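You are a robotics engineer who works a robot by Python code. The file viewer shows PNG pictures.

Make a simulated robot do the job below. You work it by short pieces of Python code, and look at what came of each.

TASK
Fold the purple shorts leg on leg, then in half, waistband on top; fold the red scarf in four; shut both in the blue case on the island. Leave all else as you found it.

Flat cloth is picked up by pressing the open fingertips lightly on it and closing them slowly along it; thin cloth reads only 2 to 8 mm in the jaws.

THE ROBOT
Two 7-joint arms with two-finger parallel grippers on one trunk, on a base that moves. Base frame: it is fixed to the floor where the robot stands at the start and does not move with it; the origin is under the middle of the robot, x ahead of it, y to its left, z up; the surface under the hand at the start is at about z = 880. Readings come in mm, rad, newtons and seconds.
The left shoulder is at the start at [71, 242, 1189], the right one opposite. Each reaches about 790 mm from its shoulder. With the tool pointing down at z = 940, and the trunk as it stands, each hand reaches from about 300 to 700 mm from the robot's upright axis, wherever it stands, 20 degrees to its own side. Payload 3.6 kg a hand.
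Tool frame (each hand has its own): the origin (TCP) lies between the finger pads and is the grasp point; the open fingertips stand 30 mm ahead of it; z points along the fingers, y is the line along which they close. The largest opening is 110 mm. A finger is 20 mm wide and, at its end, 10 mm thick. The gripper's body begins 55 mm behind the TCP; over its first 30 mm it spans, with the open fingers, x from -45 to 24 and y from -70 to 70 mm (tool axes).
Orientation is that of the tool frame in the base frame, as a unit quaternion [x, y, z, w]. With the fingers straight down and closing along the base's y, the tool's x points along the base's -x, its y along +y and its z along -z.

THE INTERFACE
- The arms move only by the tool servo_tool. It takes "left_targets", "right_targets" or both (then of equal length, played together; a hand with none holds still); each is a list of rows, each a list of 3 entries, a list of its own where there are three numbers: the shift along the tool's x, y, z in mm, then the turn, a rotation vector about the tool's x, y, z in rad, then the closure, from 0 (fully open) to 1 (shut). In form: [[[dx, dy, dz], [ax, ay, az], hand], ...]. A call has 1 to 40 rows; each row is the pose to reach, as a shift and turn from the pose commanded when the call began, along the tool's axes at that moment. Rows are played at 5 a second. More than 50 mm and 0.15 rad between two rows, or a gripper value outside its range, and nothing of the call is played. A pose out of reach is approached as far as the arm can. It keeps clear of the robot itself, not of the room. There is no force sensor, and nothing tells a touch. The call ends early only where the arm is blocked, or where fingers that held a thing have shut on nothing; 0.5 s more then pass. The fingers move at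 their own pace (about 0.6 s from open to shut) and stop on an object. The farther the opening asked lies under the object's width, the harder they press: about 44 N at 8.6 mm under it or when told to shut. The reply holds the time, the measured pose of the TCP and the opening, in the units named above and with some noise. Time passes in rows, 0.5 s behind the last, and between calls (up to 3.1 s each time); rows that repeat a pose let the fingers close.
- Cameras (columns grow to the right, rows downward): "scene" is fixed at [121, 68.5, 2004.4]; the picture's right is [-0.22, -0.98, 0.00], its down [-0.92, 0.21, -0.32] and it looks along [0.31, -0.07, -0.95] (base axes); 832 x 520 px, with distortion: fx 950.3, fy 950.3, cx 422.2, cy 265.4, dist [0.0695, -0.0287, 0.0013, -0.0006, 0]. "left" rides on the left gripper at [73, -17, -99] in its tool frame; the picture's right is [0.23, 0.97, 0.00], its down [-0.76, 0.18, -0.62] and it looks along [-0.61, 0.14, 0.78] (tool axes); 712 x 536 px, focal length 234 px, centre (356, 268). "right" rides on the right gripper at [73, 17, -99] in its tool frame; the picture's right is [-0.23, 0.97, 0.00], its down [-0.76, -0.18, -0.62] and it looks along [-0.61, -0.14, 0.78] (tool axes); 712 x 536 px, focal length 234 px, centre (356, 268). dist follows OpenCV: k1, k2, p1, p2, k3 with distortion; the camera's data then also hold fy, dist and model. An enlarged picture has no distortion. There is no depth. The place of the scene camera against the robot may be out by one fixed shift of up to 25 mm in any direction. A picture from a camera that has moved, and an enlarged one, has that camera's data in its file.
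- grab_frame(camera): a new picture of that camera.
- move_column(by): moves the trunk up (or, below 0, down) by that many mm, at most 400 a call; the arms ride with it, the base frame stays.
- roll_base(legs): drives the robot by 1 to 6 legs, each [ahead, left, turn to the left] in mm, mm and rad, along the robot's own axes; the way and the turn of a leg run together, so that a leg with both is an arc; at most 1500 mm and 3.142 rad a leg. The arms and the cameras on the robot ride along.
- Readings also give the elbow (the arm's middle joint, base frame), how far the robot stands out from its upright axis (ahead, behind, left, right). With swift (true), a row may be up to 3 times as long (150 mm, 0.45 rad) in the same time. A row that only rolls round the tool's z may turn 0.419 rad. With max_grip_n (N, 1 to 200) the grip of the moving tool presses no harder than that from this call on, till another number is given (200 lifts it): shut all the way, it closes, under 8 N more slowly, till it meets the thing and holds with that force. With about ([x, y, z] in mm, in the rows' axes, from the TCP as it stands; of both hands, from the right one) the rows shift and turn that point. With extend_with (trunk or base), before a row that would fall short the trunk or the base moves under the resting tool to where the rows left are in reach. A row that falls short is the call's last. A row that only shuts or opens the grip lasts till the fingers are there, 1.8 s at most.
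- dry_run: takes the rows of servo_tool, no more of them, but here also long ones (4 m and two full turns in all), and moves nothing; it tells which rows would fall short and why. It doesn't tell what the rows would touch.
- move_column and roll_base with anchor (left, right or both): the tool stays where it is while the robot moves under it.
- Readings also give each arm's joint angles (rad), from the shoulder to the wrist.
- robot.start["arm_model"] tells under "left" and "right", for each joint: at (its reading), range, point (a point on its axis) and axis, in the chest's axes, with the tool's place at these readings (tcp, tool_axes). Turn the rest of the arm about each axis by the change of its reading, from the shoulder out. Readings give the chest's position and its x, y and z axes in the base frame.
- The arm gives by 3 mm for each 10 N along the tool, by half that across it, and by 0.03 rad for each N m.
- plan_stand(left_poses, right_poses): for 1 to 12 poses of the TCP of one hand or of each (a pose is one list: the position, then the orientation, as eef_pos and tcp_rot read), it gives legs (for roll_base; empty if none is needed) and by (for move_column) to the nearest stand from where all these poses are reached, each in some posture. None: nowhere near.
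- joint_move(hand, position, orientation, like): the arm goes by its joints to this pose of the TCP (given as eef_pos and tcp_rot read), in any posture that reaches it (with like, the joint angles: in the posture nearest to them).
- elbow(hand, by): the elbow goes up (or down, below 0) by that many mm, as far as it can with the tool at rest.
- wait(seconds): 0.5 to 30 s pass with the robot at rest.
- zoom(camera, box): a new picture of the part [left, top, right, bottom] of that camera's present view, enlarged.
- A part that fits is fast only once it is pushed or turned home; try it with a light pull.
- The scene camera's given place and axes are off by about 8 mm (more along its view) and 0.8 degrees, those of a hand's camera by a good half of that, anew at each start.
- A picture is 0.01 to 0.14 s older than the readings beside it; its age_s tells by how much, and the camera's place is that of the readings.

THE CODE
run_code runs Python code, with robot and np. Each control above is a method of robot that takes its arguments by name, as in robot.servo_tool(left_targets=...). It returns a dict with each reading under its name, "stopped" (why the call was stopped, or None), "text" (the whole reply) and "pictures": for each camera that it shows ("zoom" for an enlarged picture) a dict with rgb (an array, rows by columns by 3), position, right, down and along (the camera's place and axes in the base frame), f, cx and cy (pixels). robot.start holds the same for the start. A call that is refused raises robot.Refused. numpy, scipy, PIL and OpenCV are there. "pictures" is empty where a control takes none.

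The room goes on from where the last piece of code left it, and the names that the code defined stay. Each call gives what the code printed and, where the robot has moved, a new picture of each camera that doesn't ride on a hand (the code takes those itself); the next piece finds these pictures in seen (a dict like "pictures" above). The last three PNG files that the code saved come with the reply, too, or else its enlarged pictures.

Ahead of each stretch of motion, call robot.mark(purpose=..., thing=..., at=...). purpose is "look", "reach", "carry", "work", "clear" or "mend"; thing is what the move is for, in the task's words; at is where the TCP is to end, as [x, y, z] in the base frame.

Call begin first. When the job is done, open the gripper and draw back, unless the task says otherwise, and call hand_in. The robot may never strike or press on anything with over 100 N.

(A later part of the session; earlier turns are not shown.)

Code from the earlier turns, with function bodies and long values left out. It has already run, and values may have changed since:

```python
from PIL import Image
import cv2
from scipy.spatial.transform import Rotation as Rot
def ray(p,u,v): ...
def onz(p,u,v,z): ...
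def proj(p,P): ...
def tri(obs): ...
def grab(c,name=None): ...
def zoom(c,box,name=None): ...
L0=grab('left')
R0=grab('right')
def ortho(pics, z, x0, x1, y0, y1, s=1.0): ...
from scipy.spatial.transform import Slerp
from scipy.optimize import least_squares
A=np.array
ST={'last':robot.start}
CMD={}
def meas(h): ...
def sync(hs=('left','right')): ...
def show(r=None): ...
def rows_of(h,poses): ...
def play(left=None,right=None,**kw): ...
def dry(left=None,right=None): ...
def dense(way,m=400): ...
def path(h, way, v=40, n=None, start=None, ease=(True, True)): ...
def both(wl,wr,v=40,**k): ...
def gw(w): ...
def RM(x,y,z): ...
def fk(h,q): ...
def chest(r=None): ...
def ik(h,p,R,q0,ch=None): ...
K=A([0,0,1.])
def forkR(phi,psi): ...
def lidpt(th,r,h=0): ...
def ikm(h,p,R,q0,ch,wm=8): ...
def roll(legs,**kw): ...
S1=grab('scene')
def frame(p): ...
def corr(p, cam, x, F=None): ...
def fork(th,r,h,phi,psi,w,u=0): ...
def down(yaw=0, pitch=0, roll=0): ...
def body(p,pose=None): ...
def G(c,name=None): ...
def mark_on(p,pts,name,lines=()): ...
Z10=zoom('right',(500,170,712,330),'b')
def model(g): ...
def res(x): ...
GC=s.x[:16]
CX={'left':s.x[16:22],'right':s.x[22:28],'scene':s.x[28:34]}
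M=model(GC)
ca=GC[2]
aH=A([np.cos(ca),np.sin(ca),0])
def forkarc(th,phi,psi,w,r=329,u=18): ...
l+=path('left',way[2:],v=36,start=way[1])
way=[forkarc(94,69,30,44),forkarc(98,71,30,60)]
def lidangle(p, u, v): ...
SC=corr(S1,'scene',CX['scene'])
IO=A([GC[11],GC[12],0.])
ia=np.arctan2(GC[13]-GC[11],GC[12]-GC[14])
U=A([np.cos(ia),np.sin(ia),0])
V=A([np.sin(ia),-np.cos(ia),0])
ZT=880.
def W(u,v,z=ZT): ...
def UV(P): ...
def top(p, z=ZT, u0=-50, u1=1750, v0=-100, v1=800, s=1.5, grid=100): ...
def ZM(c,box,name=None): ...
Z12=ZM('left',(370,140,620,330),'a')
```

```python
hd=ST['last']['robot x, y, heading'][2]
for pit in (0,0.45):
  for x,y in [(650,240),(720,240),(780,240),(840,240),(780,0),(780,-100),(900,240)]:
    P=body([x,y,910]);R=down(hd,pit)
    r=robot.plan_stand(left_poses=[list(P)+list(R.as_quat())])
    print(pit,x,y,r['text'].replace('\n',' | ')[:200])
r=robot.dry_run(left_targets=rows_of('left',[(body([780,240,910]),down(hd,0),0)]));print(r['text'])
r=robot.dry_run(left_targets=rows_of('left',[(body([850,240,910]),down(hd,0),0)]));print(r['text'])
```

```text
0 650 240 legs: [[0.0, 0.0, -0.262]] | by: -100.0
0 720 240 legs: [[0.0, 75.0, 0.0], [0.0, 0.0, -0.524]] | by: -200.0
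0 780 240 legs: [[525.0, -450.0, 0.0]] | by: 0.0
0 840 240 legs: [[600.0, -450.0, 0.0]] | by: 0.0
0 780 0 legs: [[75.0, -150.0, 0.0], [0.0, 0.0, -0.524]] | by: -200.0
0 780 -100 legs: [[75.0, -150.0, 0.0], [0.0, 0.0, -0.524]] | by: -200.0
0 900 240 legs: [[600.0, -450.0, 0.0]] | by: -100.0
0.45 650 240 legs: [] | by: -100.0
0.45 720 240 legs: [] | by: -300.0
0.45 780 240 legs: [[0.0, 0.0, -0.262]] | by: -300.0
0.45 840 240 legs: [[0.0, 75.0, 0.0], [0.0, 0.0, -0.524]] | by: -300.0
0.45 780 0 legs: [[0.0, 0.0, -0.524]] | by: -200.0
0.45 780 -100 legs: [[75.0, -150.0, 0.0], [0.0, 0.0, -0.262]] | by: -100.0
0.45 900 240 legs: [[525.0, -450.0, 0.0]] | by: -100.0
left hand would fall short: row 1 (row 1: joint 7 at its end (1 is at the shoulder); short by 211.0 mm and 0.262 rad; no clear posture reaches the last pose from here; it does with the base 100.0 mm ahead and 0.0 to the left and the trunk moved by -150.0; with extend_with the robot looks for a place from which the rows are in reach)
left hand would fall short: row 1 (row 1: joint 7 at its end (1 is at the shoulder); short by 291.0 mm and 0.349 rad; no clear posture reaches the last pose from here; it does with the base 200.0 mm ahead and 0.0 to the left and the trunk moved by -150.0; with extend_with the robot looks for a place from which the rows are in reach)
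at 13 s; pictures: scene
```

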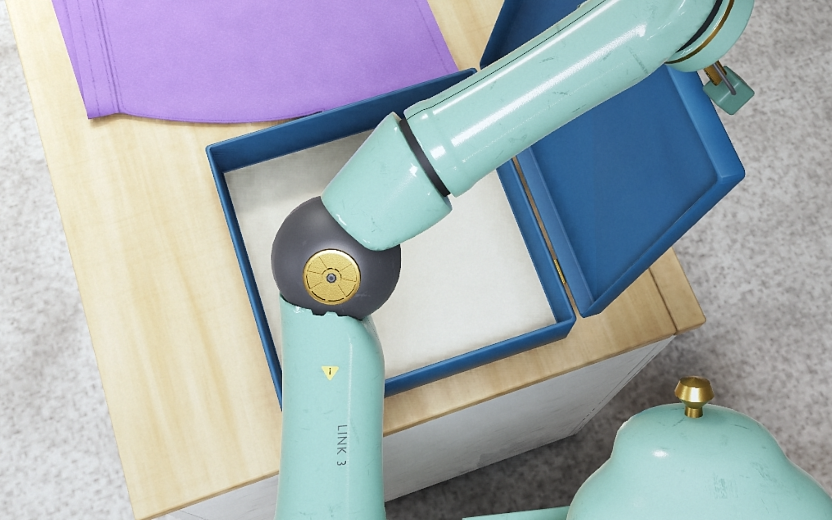

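```python
def crop(p,box,k=4):
    return cv2.resize(p['rgb'][box[1]:box[3],box[0]:box[2]],None,fx=k,fy=k,interpolation=cv2.INTER_CUBIC)
Image.fromarray(np.vstack([crop(L0,(230,0,480,90)),crop(R0,(250,0,500,90))])).save('a.png')
L0c=corr(L0,'left',CX['left']);R0c=corr(R0,'right',CX['right'])
Image.fromarray(np.hstack([np.vstack([ortho(L0c,z,-50,400,-350,350,1.5) for z in (150,300)]),np.vstack([ortho(R0c,z,-50,400,-350,350,1.5) for z in (150,300)])])).save('b.png')
def stand(u,v,d):
    P=W(u,v,0);return [P[0],P[1],ia-np.pi/2+np.radians(d)]
def chest_at(pose,dz=0):
    Rz=Rot.from_rotvec([0,0,pose[2]]).as_matrix();return A([pose[0],pose[1],0])+Rz@A([53,3,1191+dz]),Rz@A(robot.start['chest axes']).T
def tool(az,pitch=0,roll=0): return down(ia-np.pi/2+np.radians(az),np.radians(pitch),np.radians(roll))
qL0=A(robot.start['left_joint angles']);qR0=A(robot.start['right_joint angles'])
def chk(h,P,R,pose,dz,q0=None):
    q,e,pts,mg=ikm(h,P,R,(qL0 if h=='left' else qR0) if q0 is None else q0,chest_at(pose,dz))
    print('  ',h,UV(P),'err %.0f'%e,np.round(q,2).tolist(),'m %.2f j%d'%(mg.min(),mg.argmin()+1),'elb',UV(pts[3]),'wr',UV(pts[5]));return q
for dz in (-60,-140):
  for ub,vb,d in [(850,-270,25),(850,-270,35)]:
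    print(dz,ub,vb,d);ps=stand(ub,vb,d)
    chk('right',W(1005,500,908),tool(25,35),ps,dz);chk('left',W(895,75,910),tool(0,0),ps,dz)
    ps=stand(ub-330,vb,d-10)
    chk('right',W(420,500,925),tool(0,30),ps,dz);chk('left',W(530,75,925),tool(0,0),ps,dz)
```

```text
-60 850 -270 25
   right [1005.  500.  908.] err 0 [1.73, 0.19, -2.01, 0.64, -1.76, 0.91, -2.81] m 0.19 j7 elb [ 767.   192.3 1122. ] wr [ 958.9  401.  1063.6]
   left [895.  75. 910.] err 0 [1.62, -0.11, -1.59, 1.72, -2.28, 1.92, -2.37] m 0.29 j2 elb [1173.5   -4.1 1100.1] wr [ 895.1   75.  1100. ]
   right [420. 500. 925.] err 0 [1.75, 0.52, -1.79, 0.99, -2.16, 1.22, -2.63] m 0.37 j7 elb [ 255.4  170.5 1130.9] wr [ 420.   405.  1089.6]
   left [530.  75. 925.] err 0 [1.65, -0.03, -1.56, 1.8, -2.27, 1.95, -2.21] m 0.37 j2 elb [ 818.    46.2 1108.2] wr [ 530.   75. 1115.]
-60 850 -270 35
   right [1005.  500.  908.] err 0 [1.68, 0.61, -1.75, 1.06, -2.22, 1.07, -2.62] m 0.38 j7 elb [ 725.5  237.7 1114.5] wr [ 958.9  401.3 1063.6]
   left [895.  75. 910.] err 0 [1.62, -0.3, -1.59, 1.55, -2.29, 1.92, -2.52] m 0.10 j2 elb [1158.   -46.2 1100.1] wr [ 895.1   75.  1100. ]
   right [420. 500. 925.] err 0 [1.65, 0.88, -1.6, 1.27, -2.39, 1.36, -2.59] m 0.42 j7 elb [ 227.1  190.5 1114. ] wr [ 420.   405.  1089.6]
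   left [530.  75. 925.] err 0 [1.66, -0.22, -1.57, 1.63, -2.24, 1.93, -2.35] m 0.18 j2 elb [ 810.4    2.7 1113.3] wr [ 530.1   75.  1115. ]
-140 850 -270 25
   right [1005.  500.  908.] err 0 [1.88, 0.21, -2.02, 0.69, -1.73, 1.05, -2.88] m 0.12 j7 elb [ 759.9  192.1 1087.9] wr [ 958.9  401.  1063.6]
   left [895.  75. 910.] err 0 [1.85, -0.11, -1.52, 1.71, -2.06, 1.93, -2.38] m 0.29 j2 elb [1172.9   -5.7 1091.3] wr [ 895.1   75.  1100. ]
   right [420. 500. 925.] err 0 [1.98, 0.49, -2.0, 0.99, -1.92, 1.25, -2.69] m 0.31 j7 elb [ 260.3  164.6 1112.1] wr [ 420.   405.  1089.5]
   left [530.  75. 925.] err 0 [1.84, -0.03, -1.47, 1.78, -2.09, 2.01, -2.25] m 0.37 j2 elb [ 816.8   44.1 1090.5] wr [ 530.   75. 1115.]
-140 850 -270 35
   right [1005.  500.  908.] err 0 [1.94, 0.6, -1.97, 1.09, -2.0, 1.11, -2.67] m 0.34 j7 elb [ 725.1  234.1 1098. ] wr [ 958.9  401.2 1063.6]
   left [895.  75. 910.] err 0 [1.9, -0.3, -1.54, 1.54, -2.0, 1.88, -2.52] m 0.10 j2 elb [1156.6  -49.2 1101.2] wr [ 895.1   75.  1100. ]
   right [420. 500. 925.] err 0 [1.97, 0.86, -1.86, 1.27, -2.19, 1.4, -2.63] m 0.37 j7 elb [ 229.   187.6 1096.3] wr [ 420.   405.  1089.6]
   left [530.  75. 925.] err 0 [1.92, -0.22, -1.53, 1.61, -1.98, 1.9, -2.36] m 0.18 j2 elb [ 808.8   -3.2 1111.8] wr [ 530.1   75.  1115. ]
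at 13 s; pictures: a.png, b.png
```

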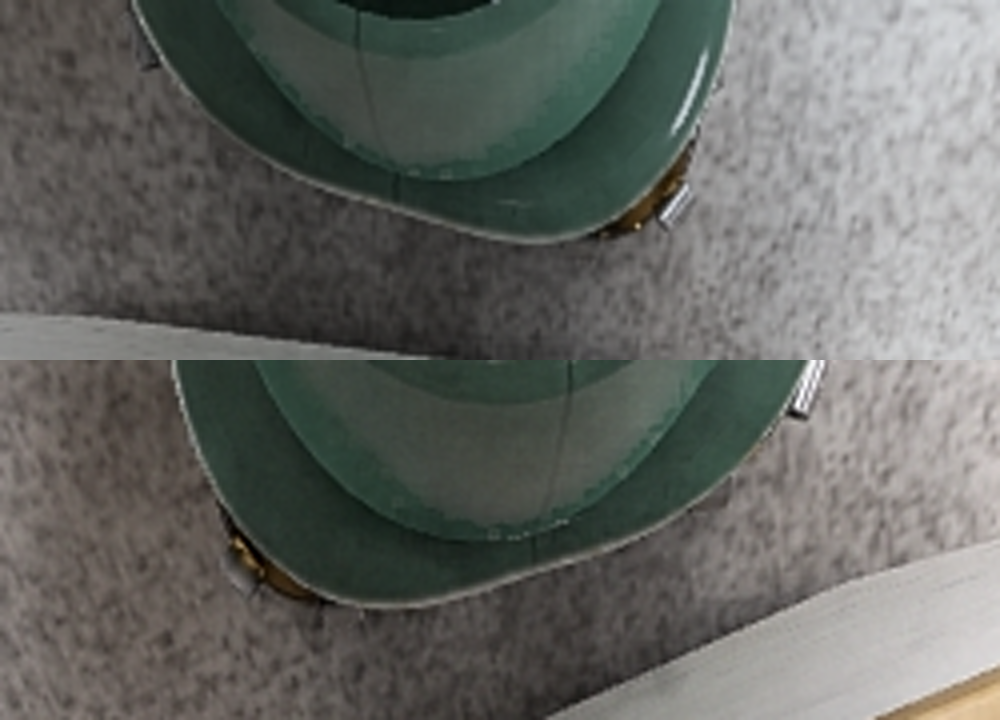

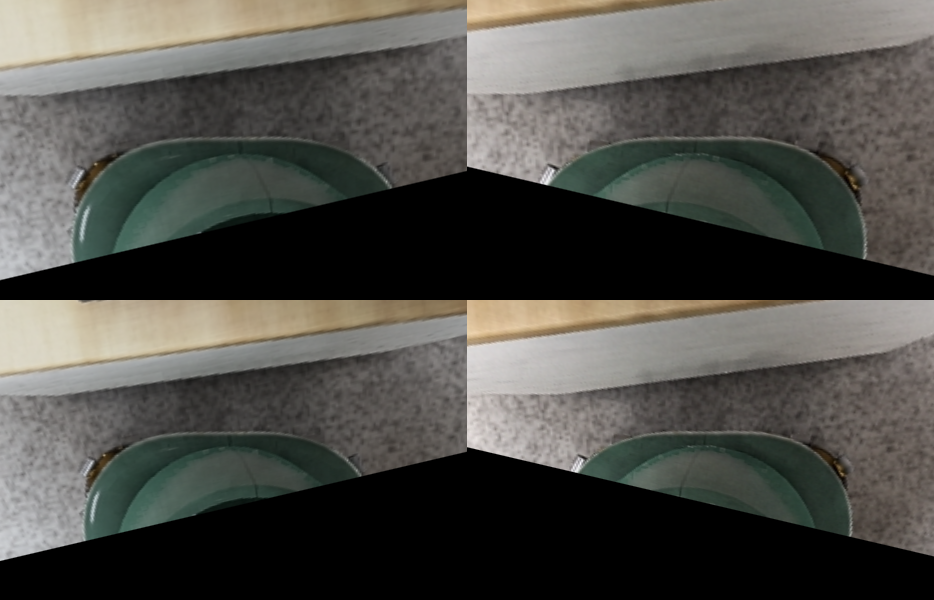

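```python
hd=ST['last']['robot x, y, heading'][2]
p,R,g=CMD['left'];m=R.as_matrix()
LT=(body([385,40,1240]),down(hd-0.15,0.33),0.)
way=[(p-40*m[:,2]+A([0,0,8]),R,g),(p+A([-70,110,35]),Slerp([0,1],Rot.concatenate([R,LT[1]]))(.45),.2),LT]
robot.mark(purpose='clear',thing='lid of the blue case',at=LT[0].tolist())
play(path('left',way,v=42));show()
def leg_to(p0,p1):
    # one leg (constant twist) from base pose p0 to p1
    dt=(p1[2]-p0[2]+np.pi)%(2*np.pi)-np.pi
    d=Rot.from_rotvec([0,0,-p0[2]-dt/2]).apply([p1[0]-p0[0],p1[1]-p0[1],0])[:2]
    k=1 if abs(dt)<1e-6 else (dt/2)/np.sin(dt/2)
    return [float(d[0]*k),float(d[1]*k),float(dt)]
def drive(*ps,**kw):
    P=[ST['last']['robot x, y, heading']]+list(ps)
    r=roll([leg_to(P[i],P[i+1]) for i in range(len(P)-1)],**kw);where();return r
def where():
    x,y,t=ST['last']['robot x, y, heading'];w=UV([x,y,0]);print('stand u,v,d',w[:2],round(np.degrees(t-ia+np.pi/2),1));return w[0],w[1],np.degrees(t-ia+np.pi/2)
u,v,d=where()
robot.mark(purpose='reach',thing='purple shorts',at=W(900,75,1240).tolist())
drive(stand(-335,-130,d),stand(90,-375,28),stand(480,-345,28))
L5=G('left','a');R5=G('right','b')
Image.fromarray(np.vstack([top(L5,u1=1400),top(R5,u1=1400)])).save('c.png')
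```

```text
left err [-0.1 -0.9 -0.1] rot 0.003
stopped: None | t 15.4 | base [-3.1, -114.7, -0.109] | chest [50.8, -118.8, 1190.8] [0.9844, -0.101, -0.1441] [-304.0, 459.0]
  left [383.8, -117.7, 1239.9] [0.128, 0.978, -0.021, 0.164] w 108.8 elbow [339.8, 183.9, 1373.0] q [2.367, 0.379, -1.466, 1.915, -1.866, 1.986, -2.374]
  right [299.4, -470.2, 1249.7] [0.053, 0.985, -0.01, 0.164] w 109.9 elbow [65.0, -653.8, 1298.0] q [2.962, 1.264, -1.991, 2.197, -1.897, 2.246, -3.014]
stand u,v,d [-313.3  424.5] 76.2
stopped: None | t 24.4 | base [683.5, 749.0, -0.939] | chest [711.4, 709.2, 1191.0] [0.5827, -0.7998, -0.144] [-304.0, 459.0]
  left [934.7, 462.2, 1240.1] [0.515, 0.841, -0.086, 0.141] w 108.8 elbow [1129.9, 697.0, 1373.0] q [2.367, 0.379, -1.466, 1.913, -1.864, 1.986, -2.375]
  right [616.0, 289.0, 1249.6] [0.45, 0.878, -0.075, 0.146] w 109.9 elbow [322.9, 341.1, 1298.0] q [2.96, 1.264, -1.993, 2.197, -1.897, 2.246, -3.016]
stand u,v,d [ 480.7 -341.6] 28.7
at 24 s; pictures: scene, a.png, b.png, c.png
```

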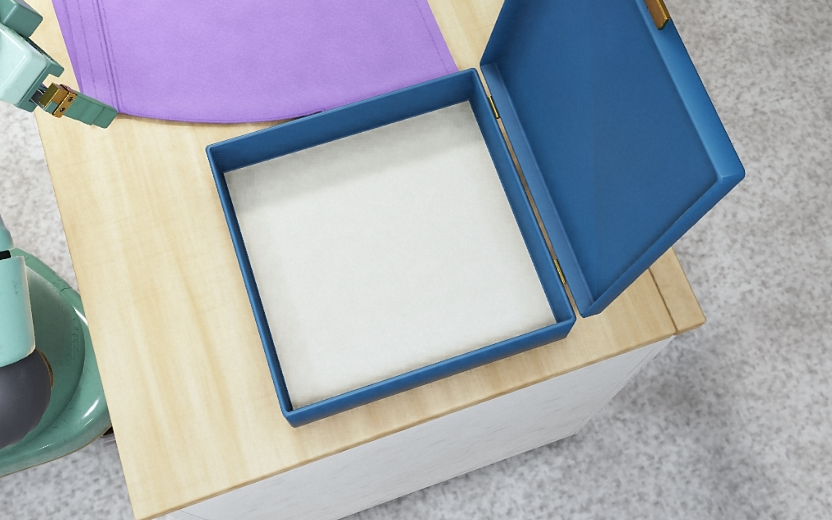

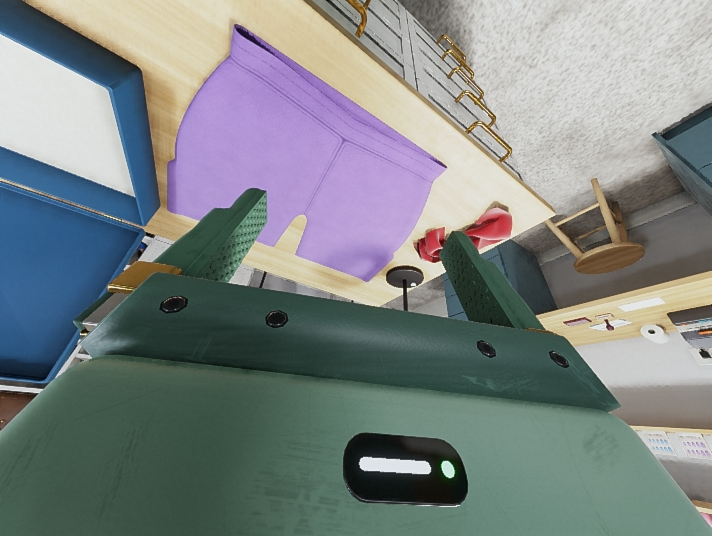

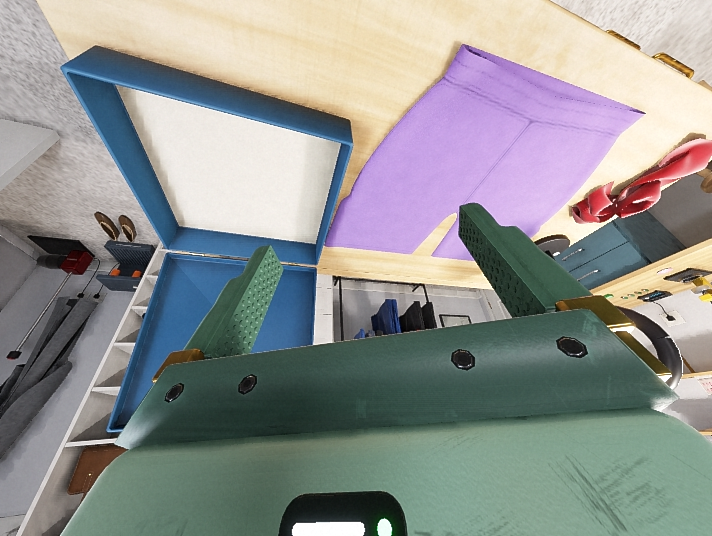

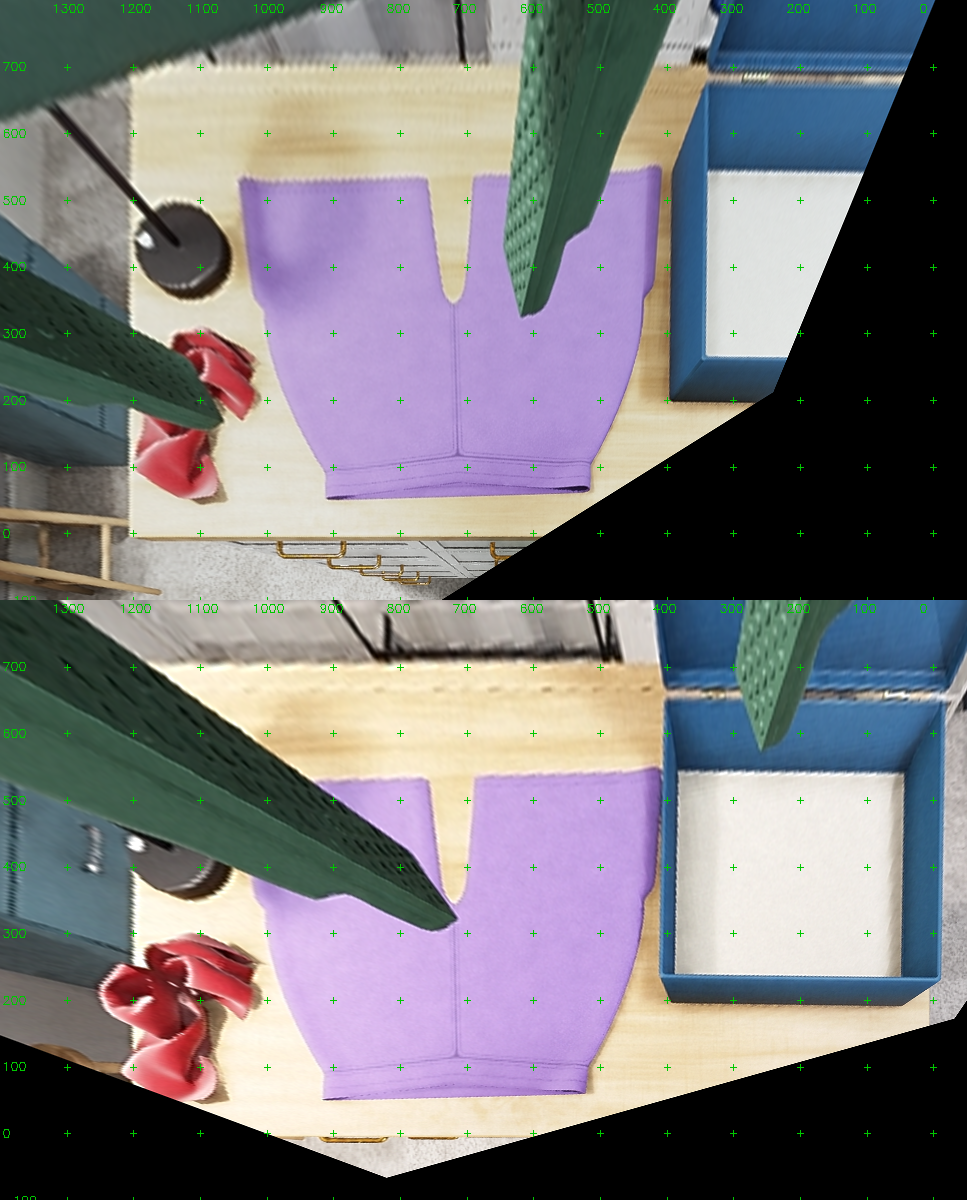

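```python
Z13=ZM('right',(520,220,712,420),'a');Z14=ZM('left',(330,0,570,200),'b');Z15=ZM('left',(370,180,530,320),'c')
print(UV(L5['position']),UV(R5['position']))
```

```text
[ 639.3 -110.5 1311.1] [ 320.8    9.1 1314.1]
at 24 s; pictures: a.png, b.png, c.png
```

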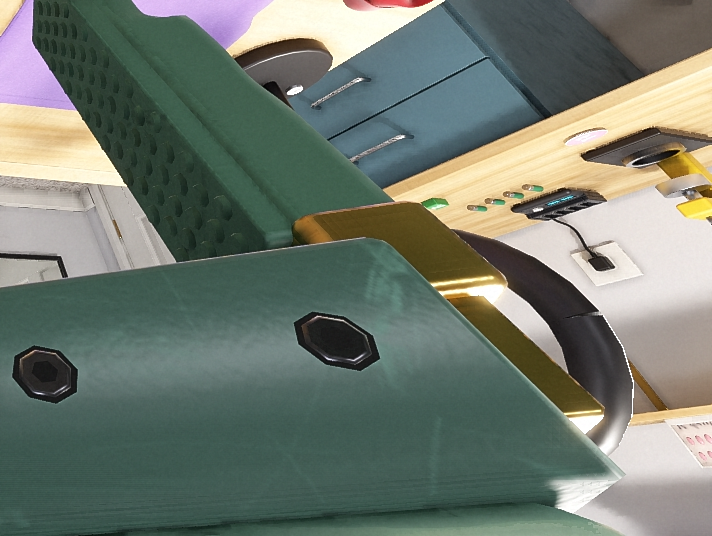

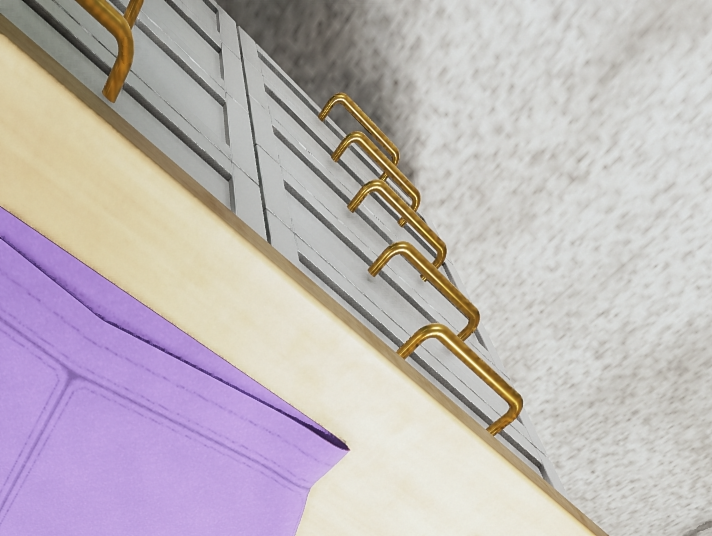

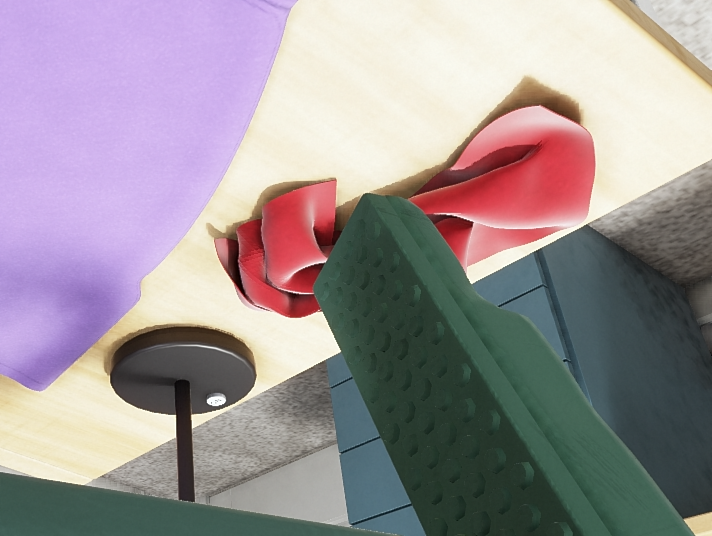

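```python
def onu(p,px,py,u):
    o,d=ray(p,px,py);t=(u-UV(o)[0])/(d@U);return UV(o+t*d)
for uv in [(455,230),(540,262),(600,315),(633,390),(612,452),(565,318),(570,370)]:
    print(uv,[onu(Z13,*uv,u) for u in (1000,1060,1120)])
print('rod foot',UV(onz(Z15,182,381,900)),'base',[UV(onz(Z15,*uv,898)) for uv in [(111,378),(256,374),(185,415),(183,340)]])
print('rod top seen',onu(Z15,186,500,1122))
print('handles',[onu(Z14,*uv,815) for uv in [(340,96),(357,133),(378,183),(402,244),(436,327)]],[onu(Z14,*uv,815) for uv in [(322,120),(335,160),(352,211),(372,275)]])
print('handle2',[onu(Z14,*uv,905) for uv in [(398,152),(417,192),(445,248),(478,315),(521,403)]])
print('edge',UV(onz(Z14,0,35,880)),UV(onz(Z14,595,535,880)),UV(onz(L5,555,211,880)))
```

```text
(455, 230) [array([1000. ,  297.9, 1147.4]), array([1060. ,  323.4, 1132.7]), array([1120. ,  348.9, 1118. ])]
(540, 262) [array([1000. ,  266.9, 1186.3]), array([1060. ,  289.7, 1175. ]), array([1120. ,  312.5, 1163.7])]
(600, 315) [array([1000. ,  258.7, 1227.5]), array([1060. ,  280.8, 1219.8]), array([1120. ,  302.8, 1212.1])]
(633, 390) [array([1000. ,  269.7, 1273.5]), array([1060. ,  292.8, 1269.9]), array([1120. ,  315.8, 1266.3])]
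(612, 452) [array([1000. ,  299.4, 1306.6]), array([1060. ,  325.1, 1306. ]), array([1120. ,  350.7, 1305.3])]
(565, 318) [array([1000. ,  275.4, 1224.6]), array([1060. ,  298.9, 1216.7]), array([1120. ,  322.4, 1208.7])]
(570, 370) [array([1000. ,  291.2, 1256.2]), array([1060. ,  316.2, 1251.1]), array([1120. ,  341.1, 1246. ])]
rod foot [1114.2  409.4  900. ] base [array([1064.3,  447.2,  898. ]), array([1157.8,  363. ,  898. ]), array([1160.9,  458.3,  898. ]), array([1072.6,  360.6,  898. ])]
rod top seen [1122.   419.  1007.8]
handles [array([815. , -57.3, 676.6]), array([815. , -58. , 759.2]), array([815. , -57.9, 845.3]), array([815. , -57.2, 925.5]), array([ 815. ,  -56.9, 1009.2])] [array([815. , -41. , 673.2]), array([815. , -40.6, 755.2]), array([815. , -40.3, 840.4]), array([815. , -39.4, 923. ])]
handle2 [array([905. , -52.8, 598. ]), array([905. , -52.2, 685. ]), array([905. , -52.1, 785.6]), array([905. , -51.8, 879.7]), array([905. , -51.4, 974.1])]
edge [607.5  -3.6 880. ] [1133.8   -5.1  880. ] [1194.8   -8.1  880. ]
at 24 s; pictures: none, as the robot has not moved
```

```python
def column(by,**kw):
    r=robot.move_column(by=by,**kw);ST['last']=r;sync();show(r);return r
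robot.mark(purpose='reach',thing='purple shorts',at=W(1085,30,1160).tolist())
drive(stand(865,-285,30))
L6=G('left','a');R6=G('right','b')
column(-80)
L7=G('left');R7=G('right')
Image.fromarray(np.vstack([top(L6,u1=1300,u0=300,v1=650,s=1),top(R6,u1=1300,u0=300,v1=650,s=1)])).save('c.png')
```

```text
stopped: None | t 27.5 | base [1068.1, 740.8, -0.922] | chest [1100.3, 699.3, 1190.7] [0.5975, -0.7887, -0.145] [-304.0, 459.0]
  left [1328.0, 456.5, 1239.6] [0.507, 0.846, -0.085, 0.141] w 108.8 elbow [1516.8, 694.2, 1373.0] q [2.367, 0.379, -1.466, 1.913, -1.864, 1.986, -2.375]
  right [1013.4, 277.4, 1249.9] [0.44, 0.883, -0.075, 0.146] w 109.9 elbow [716.9, 324.2, 1297.9] q [2.96, 1.264, -1.993, 2.197, -1.897, 2.246, -3.016]
stand u,v,d [ 860.9 -283. ] 29.6
stopped: None | t 29.1 | base [1067.7, 740.9, -0.922] | chest [1115.5, 676.7, 1110.0] [0.5885, -0.7767, -0.2245] [-224.0, 539.0]
  left [1325.8, 457.5, 1160.9] [0.506, 0.846, -0.086, 0.143] w 108.8 elbow [1523.9, 689.0, 1312.9] q [2.553, 0.389, -1.508, 1.984, -1.731, 1.899, -2.281]
  right [1027.6, 257.3, 1151.5] [0.443, 0.886, -0.061, 0.12] w 109.9 elbow [737.0, 295.0, 1207.9] q [2.957, 1.276, -1.946, 2.213, -1.909, 2.274, -3.014]
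at 29 s; pictures: scene, a.png, b.png, c.png
```

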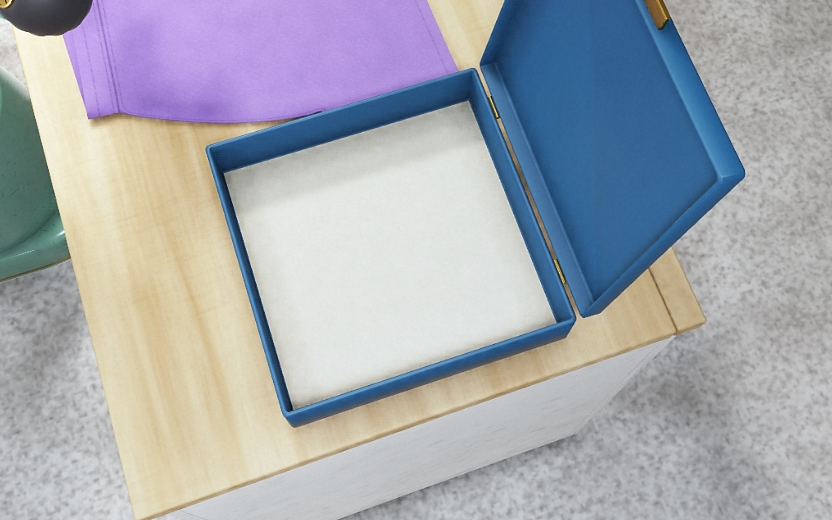

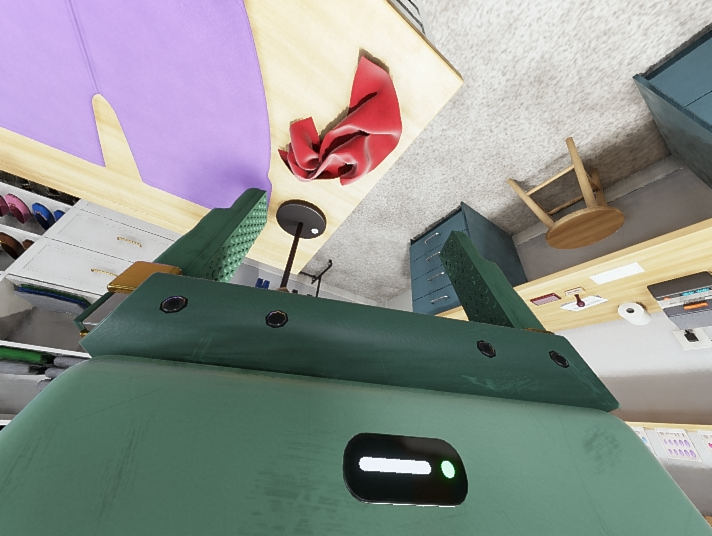

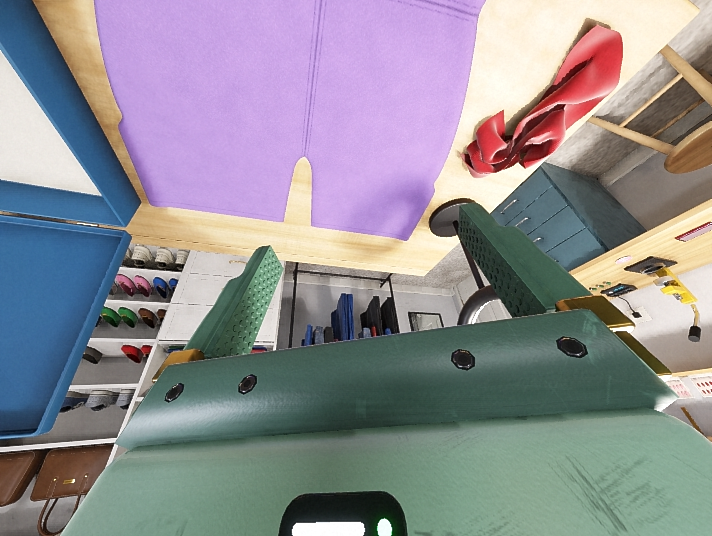

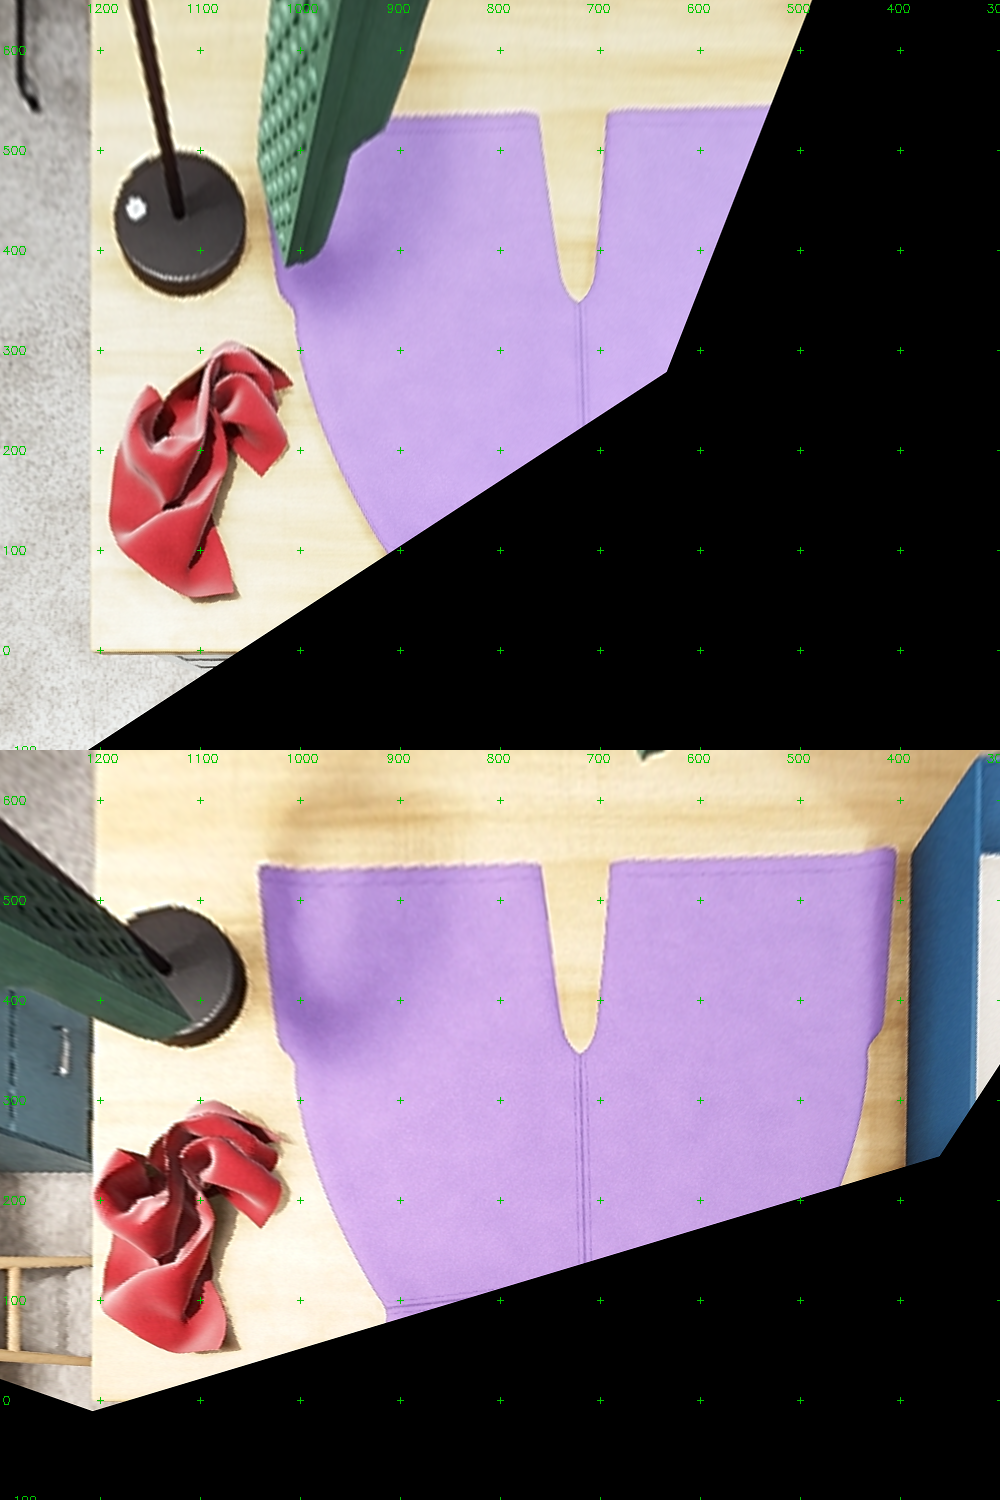

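```python
Z16=ZM('right',(400,150,560,340),'a');Z17=ZM('left',(230,60,450,270),'b')
pts=[(Z13,455,230),(Z13,540,262),(Z13,600,315),(Z13,633,390),(Z13,612,452),(R6,478,290),(R6,463,305),(R6,457,322)]
def ringd(x):
    az,zc,r=x;c=W(1120,417,zc);t=np.linspace(0,2*np.pi,1440)[:,None];e=np.cos(az)*V+np.sin(az)*U
    C=c+r*(np.cos(t)*e+np.sin(t)*K);out=[]
    for p,u,v in pts:
        o,d=ray(p,u,v);D=C-o;out.append(np.linalg.norm(D-np.outer(D@d,d),axis=1).min()-8)
    return out
for az0 in (-1,-.4,0,.4,1):
    s=least_squares(ringd,[az0,1215,100],diff_step=1e-3);print(np.round(s.x,2),np.round(s.fun,0))
PR=(W(1012,507,915),tool(22,32),gw(64));PL=(W(892,76,915),tool(5,0),gw(64))
print(dry(left=[PL],right=[PR])['text'])
def chk2(h,P,R):
    q,e,pts,mg=ikm(h,P,R,A(ST['last'][h+'_joint angles']),chest())
    print('  ',h,UV(P),'err %.0f'%e,np.round(q,2).tolist(),'m %.2f j%d'%(mg.min(),mg.argmin()+1),'elb',UV(pts[3]),'wr',UV(pts[5]));return q
chk2('right',*PR[:2]);chk2('left',*PL[:2]);chk2('right',PR[0],tool(15,22));print(UV(CMD['right'][0]),UV(CMD['left'][0]))
```

```text
[  -0.4 1208.2  103.5] [ 4. -1. -4. -2.  3.  2. -5. -3.]
[  -0.1 1208.4  105.2] [-0. -2. -3. -0.  3.  1.  2.  0.]
[  -0.1 1208.4  105.2] [-0. -2. -3. -0.  3.  1.  2.  0.]
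[  -0.1 1208.4  105.2] [-0. -2. -3. -0.  3.  1.  2.  0.]
[   0.9 1456.7  390.4] [-5. 10.  9. -4. 11.  6. -4. -5.]
every row is in reach
   right [1012.  507.  915.] err 0 [1.95, 0.4, -2.06, 0.92, -1.85, 1.02, -2.67] m 0.34 j7 elb [ 760.1  228.4 1136.3] wr [ 974.3  413.6 1076.1]
   left [892.  76. 915.] err 0 [1.87, -0.26, -1.63, 1.64, -2.07, 1.8, -2.24] m 0.14 j2 elb [1168.5   -7.5 1126.1] wr [ 892.1   76.  1105. ]
   right [1012.  507.  915.] err 0 [1.9, 0.23, -2.08, 0.54, -1.66, 1.28, -2.92] m 0.08 j7 elb [ 812.6  214.1 1122.9] wr [ 993.4  437.9 1091.1]
[ 757.3  191.  1151.5] [1079.2   31.6 1160.9]
at 29 s; pictures: scene, a.png, b.png
```

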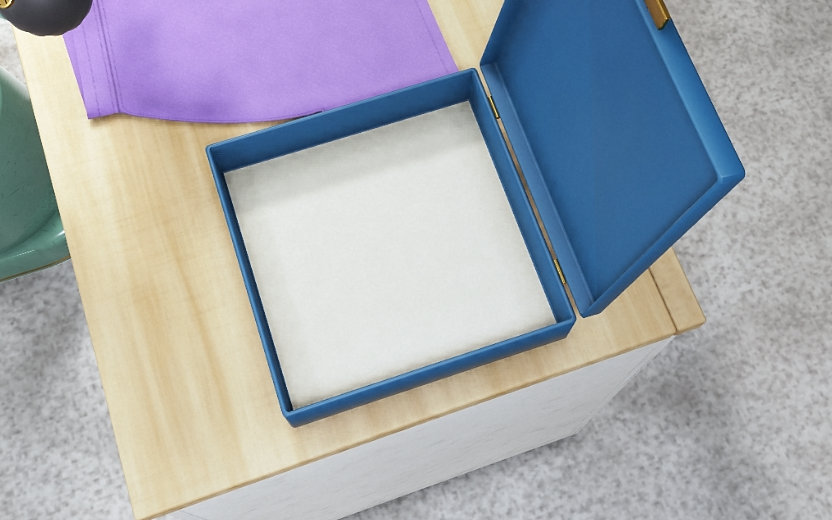

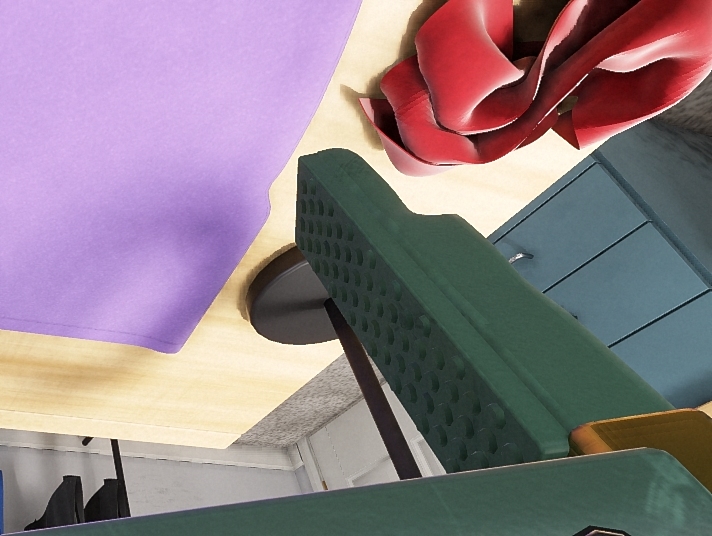

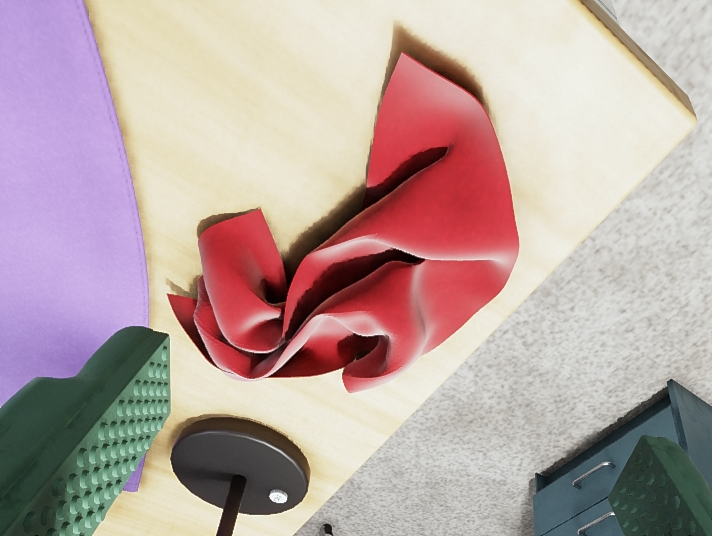

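```python
def pinch(u,v,z,R,w):
    # pose whose lowest finger tip edge has its middle at (u,v,z)
    m=R.as_matrix();s=-np.clip(m[2,0]*8,-1,1)
    return (W(u,v,z)-30*m[:,2]-s*9*m[:,0],R,gw(w))
def tipsUV(h):
    p,R=meas(h);m=R.as_matrix();w=ST['last'][h+'_width'];s=-np.clip(m[2,0]*8,-1,1)
    return [UV(p+30*m[:,2]+s*9*m[:,0]+k*w/2*m[:,1]) for k in (1,-1)]
RR=tool(20,30);RL=tool(3,0)
pr=pinch(1010,500,925,RR,62);pl=pinch(888,76,925,RL,62)
robot.mark(purpose='reach',thing='purple shorts',at=pr[0].tolist())
l,r_=both([pinch(930,70,1030,tool(8,6),75),pl],[pinch(900,400,1020,tool(24,26),80),pr],v=42)
play(l,r_);show()
L8=G('left','a');R8=G('right','b')
Image.fromarray(np.hstack([top(L8,z=888,u0=780,u1=1000,v0=-10,v1=210,s=.4,grid=20),top(R8,z=888,u0=900,u1=1120,v0=380,v1=600,s=.4,grid=20)])).save('c.png')
print(tipsUV('left'),tipsUV('right'))
```

```text
left err [ 0.6  0.2 -0.6] rot 0.005
right err [ 0.6  0.  -2.3] rot 0.006
stopped: None | t 32.8 | base [1067.7, 740.8, -0.922] | chest [1115.8, 675.8, 1109.9] [0.5884, -0.7765, -0.2255] [-224.0, 539.0]
  left [1142.7, 388.6, 954.4] [0.64, 0.768, 0.001, -0.002] w 62.2 elbow [1395.9, 516.9, 1198.2] q [2.133, -0.279, -1.688, 1.62, -1.73, 1.616, -2.246]
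  right [1315.9, -9.5, 953.2] [0.502, 0.826, -0.132, 0.22] w 61.8 elbow [1018.9, 214.0, 1134.1] q [1.915, 0.466, -1.773, 1.002, -2.126, 1.309, -2.723]
[array([919.7,  74.5, 924.4]), array([857.5,  77.6, 924.4])] [array([1039.6,  489.4,  922.8]), array([981.5, 510.4, 922.6])]
at 33 s; pictures: scene, a.png, b.png, c.png
```

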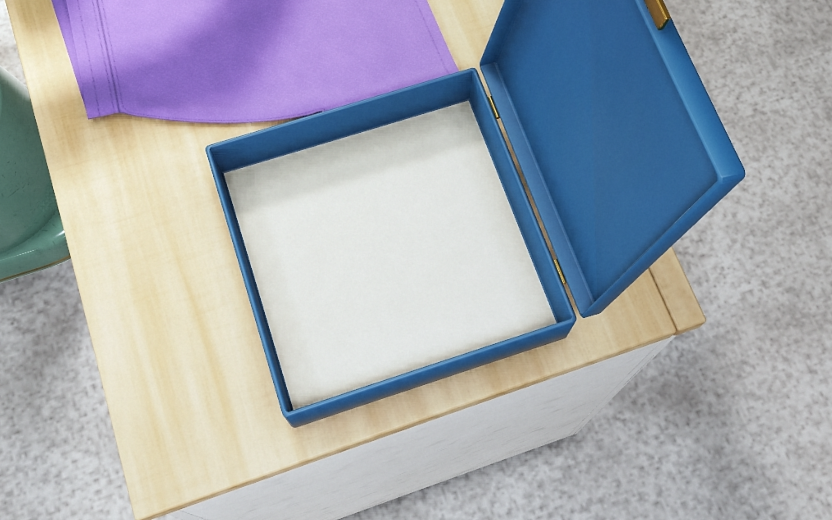

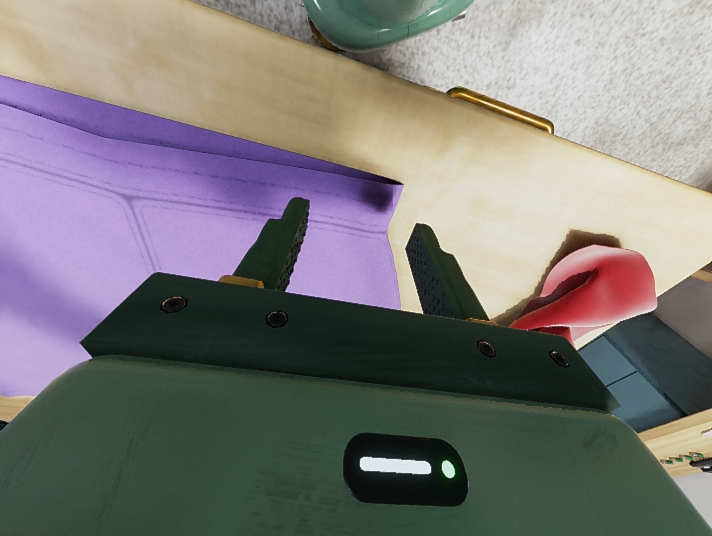

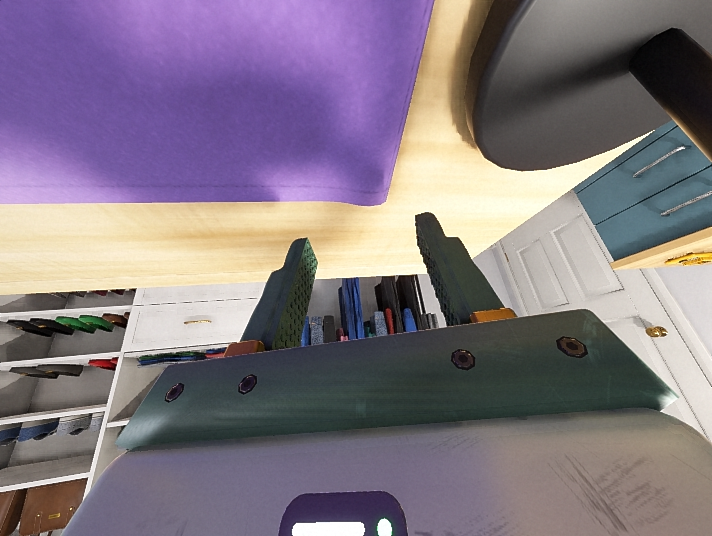

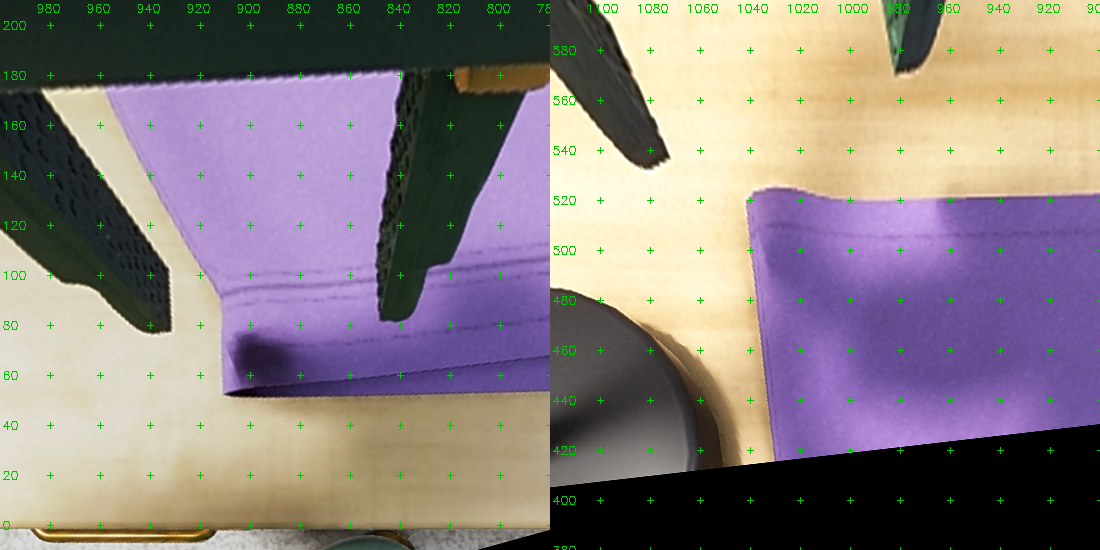

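```python
pr=pinch(1013,497,879,RR,62);pl=pinch(887,76,879,RL,62)
robot.mark(purpose='reach',thing='purple shorts',at=pr[0].tolist())
l,r_=both([pl],[pr],v=15)
play(l,r_);print(tipsUV('left'),tipsUV('right'))
L9=ZM('left',(230,130,500,330),'a');R9=ZM('right',(230,140,500,340),'b')
```

```text
left err [0.5 0.3 1.3] rot 0.006
right err [-0.   0.7 -0.9] rot 0.006
[array([918.3,  74.3, 880.2]), array([856.6,  77.6, 880.4])] [array([1042.2,  485.7,  878.2]), array([984. , 506.6, 878. ])]
at 34 s; pictures: scene, a.png, b.png
```

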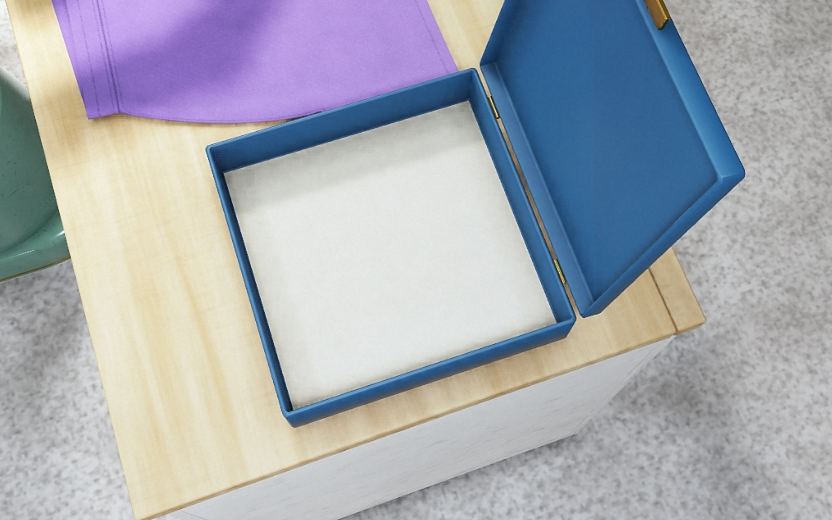

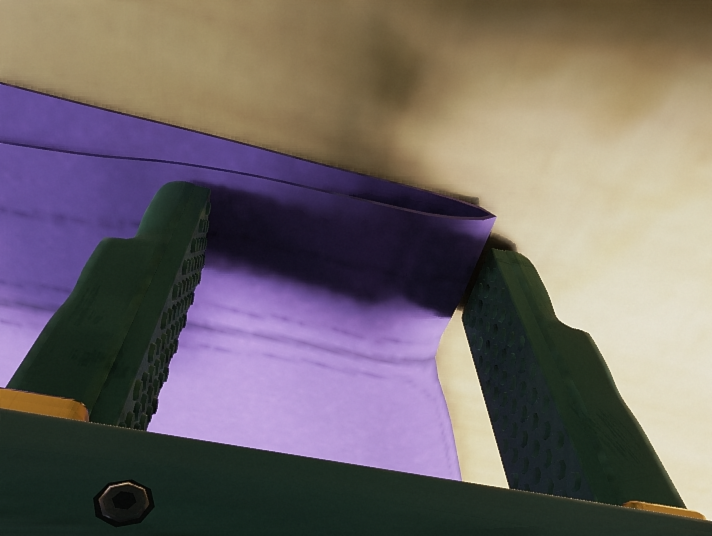

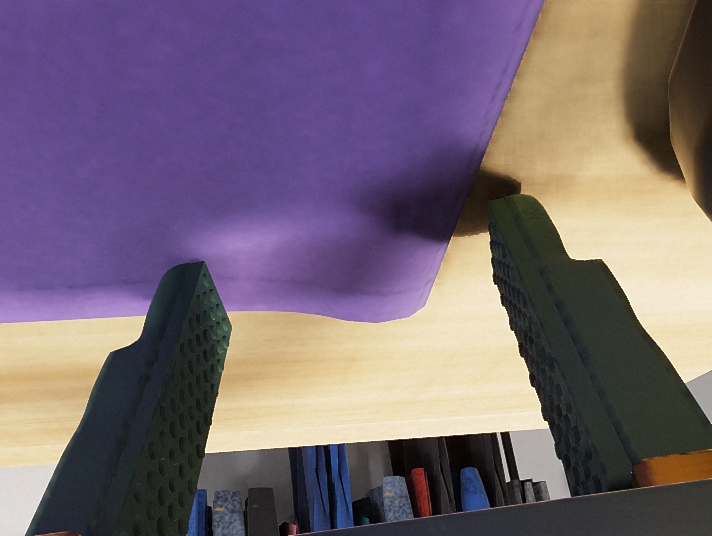

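```python
def closing(h,n=7,dz=-1.0):
    p,R,g=CMD[h];return [(p+K*dz,R,g+(1-g)*min(1,(i+1)/n)) for i in range(n+1)]
robot.mark(purpose='work',thing='purple shorts',at=CMD['right'][0].tolist())
play(closing('left'),closing('right'));show()
L9=ZM('left',(230,110,500,330),'a');R9=ZM('right',(230,110,500,340),'b')
```

```text
left err [-0.3  0.5  2.7] rot 0.004
right err [-0.   1.3  0.1] rot 0.005
stopped: None | t 37.1 | base [1067.7, 740.9, -0.922] | chest [1115.9, 676.5, 1109.7] [0.5885, -0.7766, -0.225] [-224.0, 539.0]
  left [1140.8, 388.8, 910.7] [0.638, 0.77, -0.001, 0.0] w 7.8 elbow [1395.1, 509.1, 1170.1] q [2.04, -0.302, -1.754, 1.628, -1.806, 1.555, -2.182]
  right [1317.9, -4.8, 908.6] [0.501, 0.826, -0.135, 0.219] w 3.7 elbow [1022.1, 214.0, 1111.0] q [1.84, 0.459, -1.784, 1.009, -2.159, 1.234, -2.651]
at 37 s; pictures: scene, a.png, b.png
```

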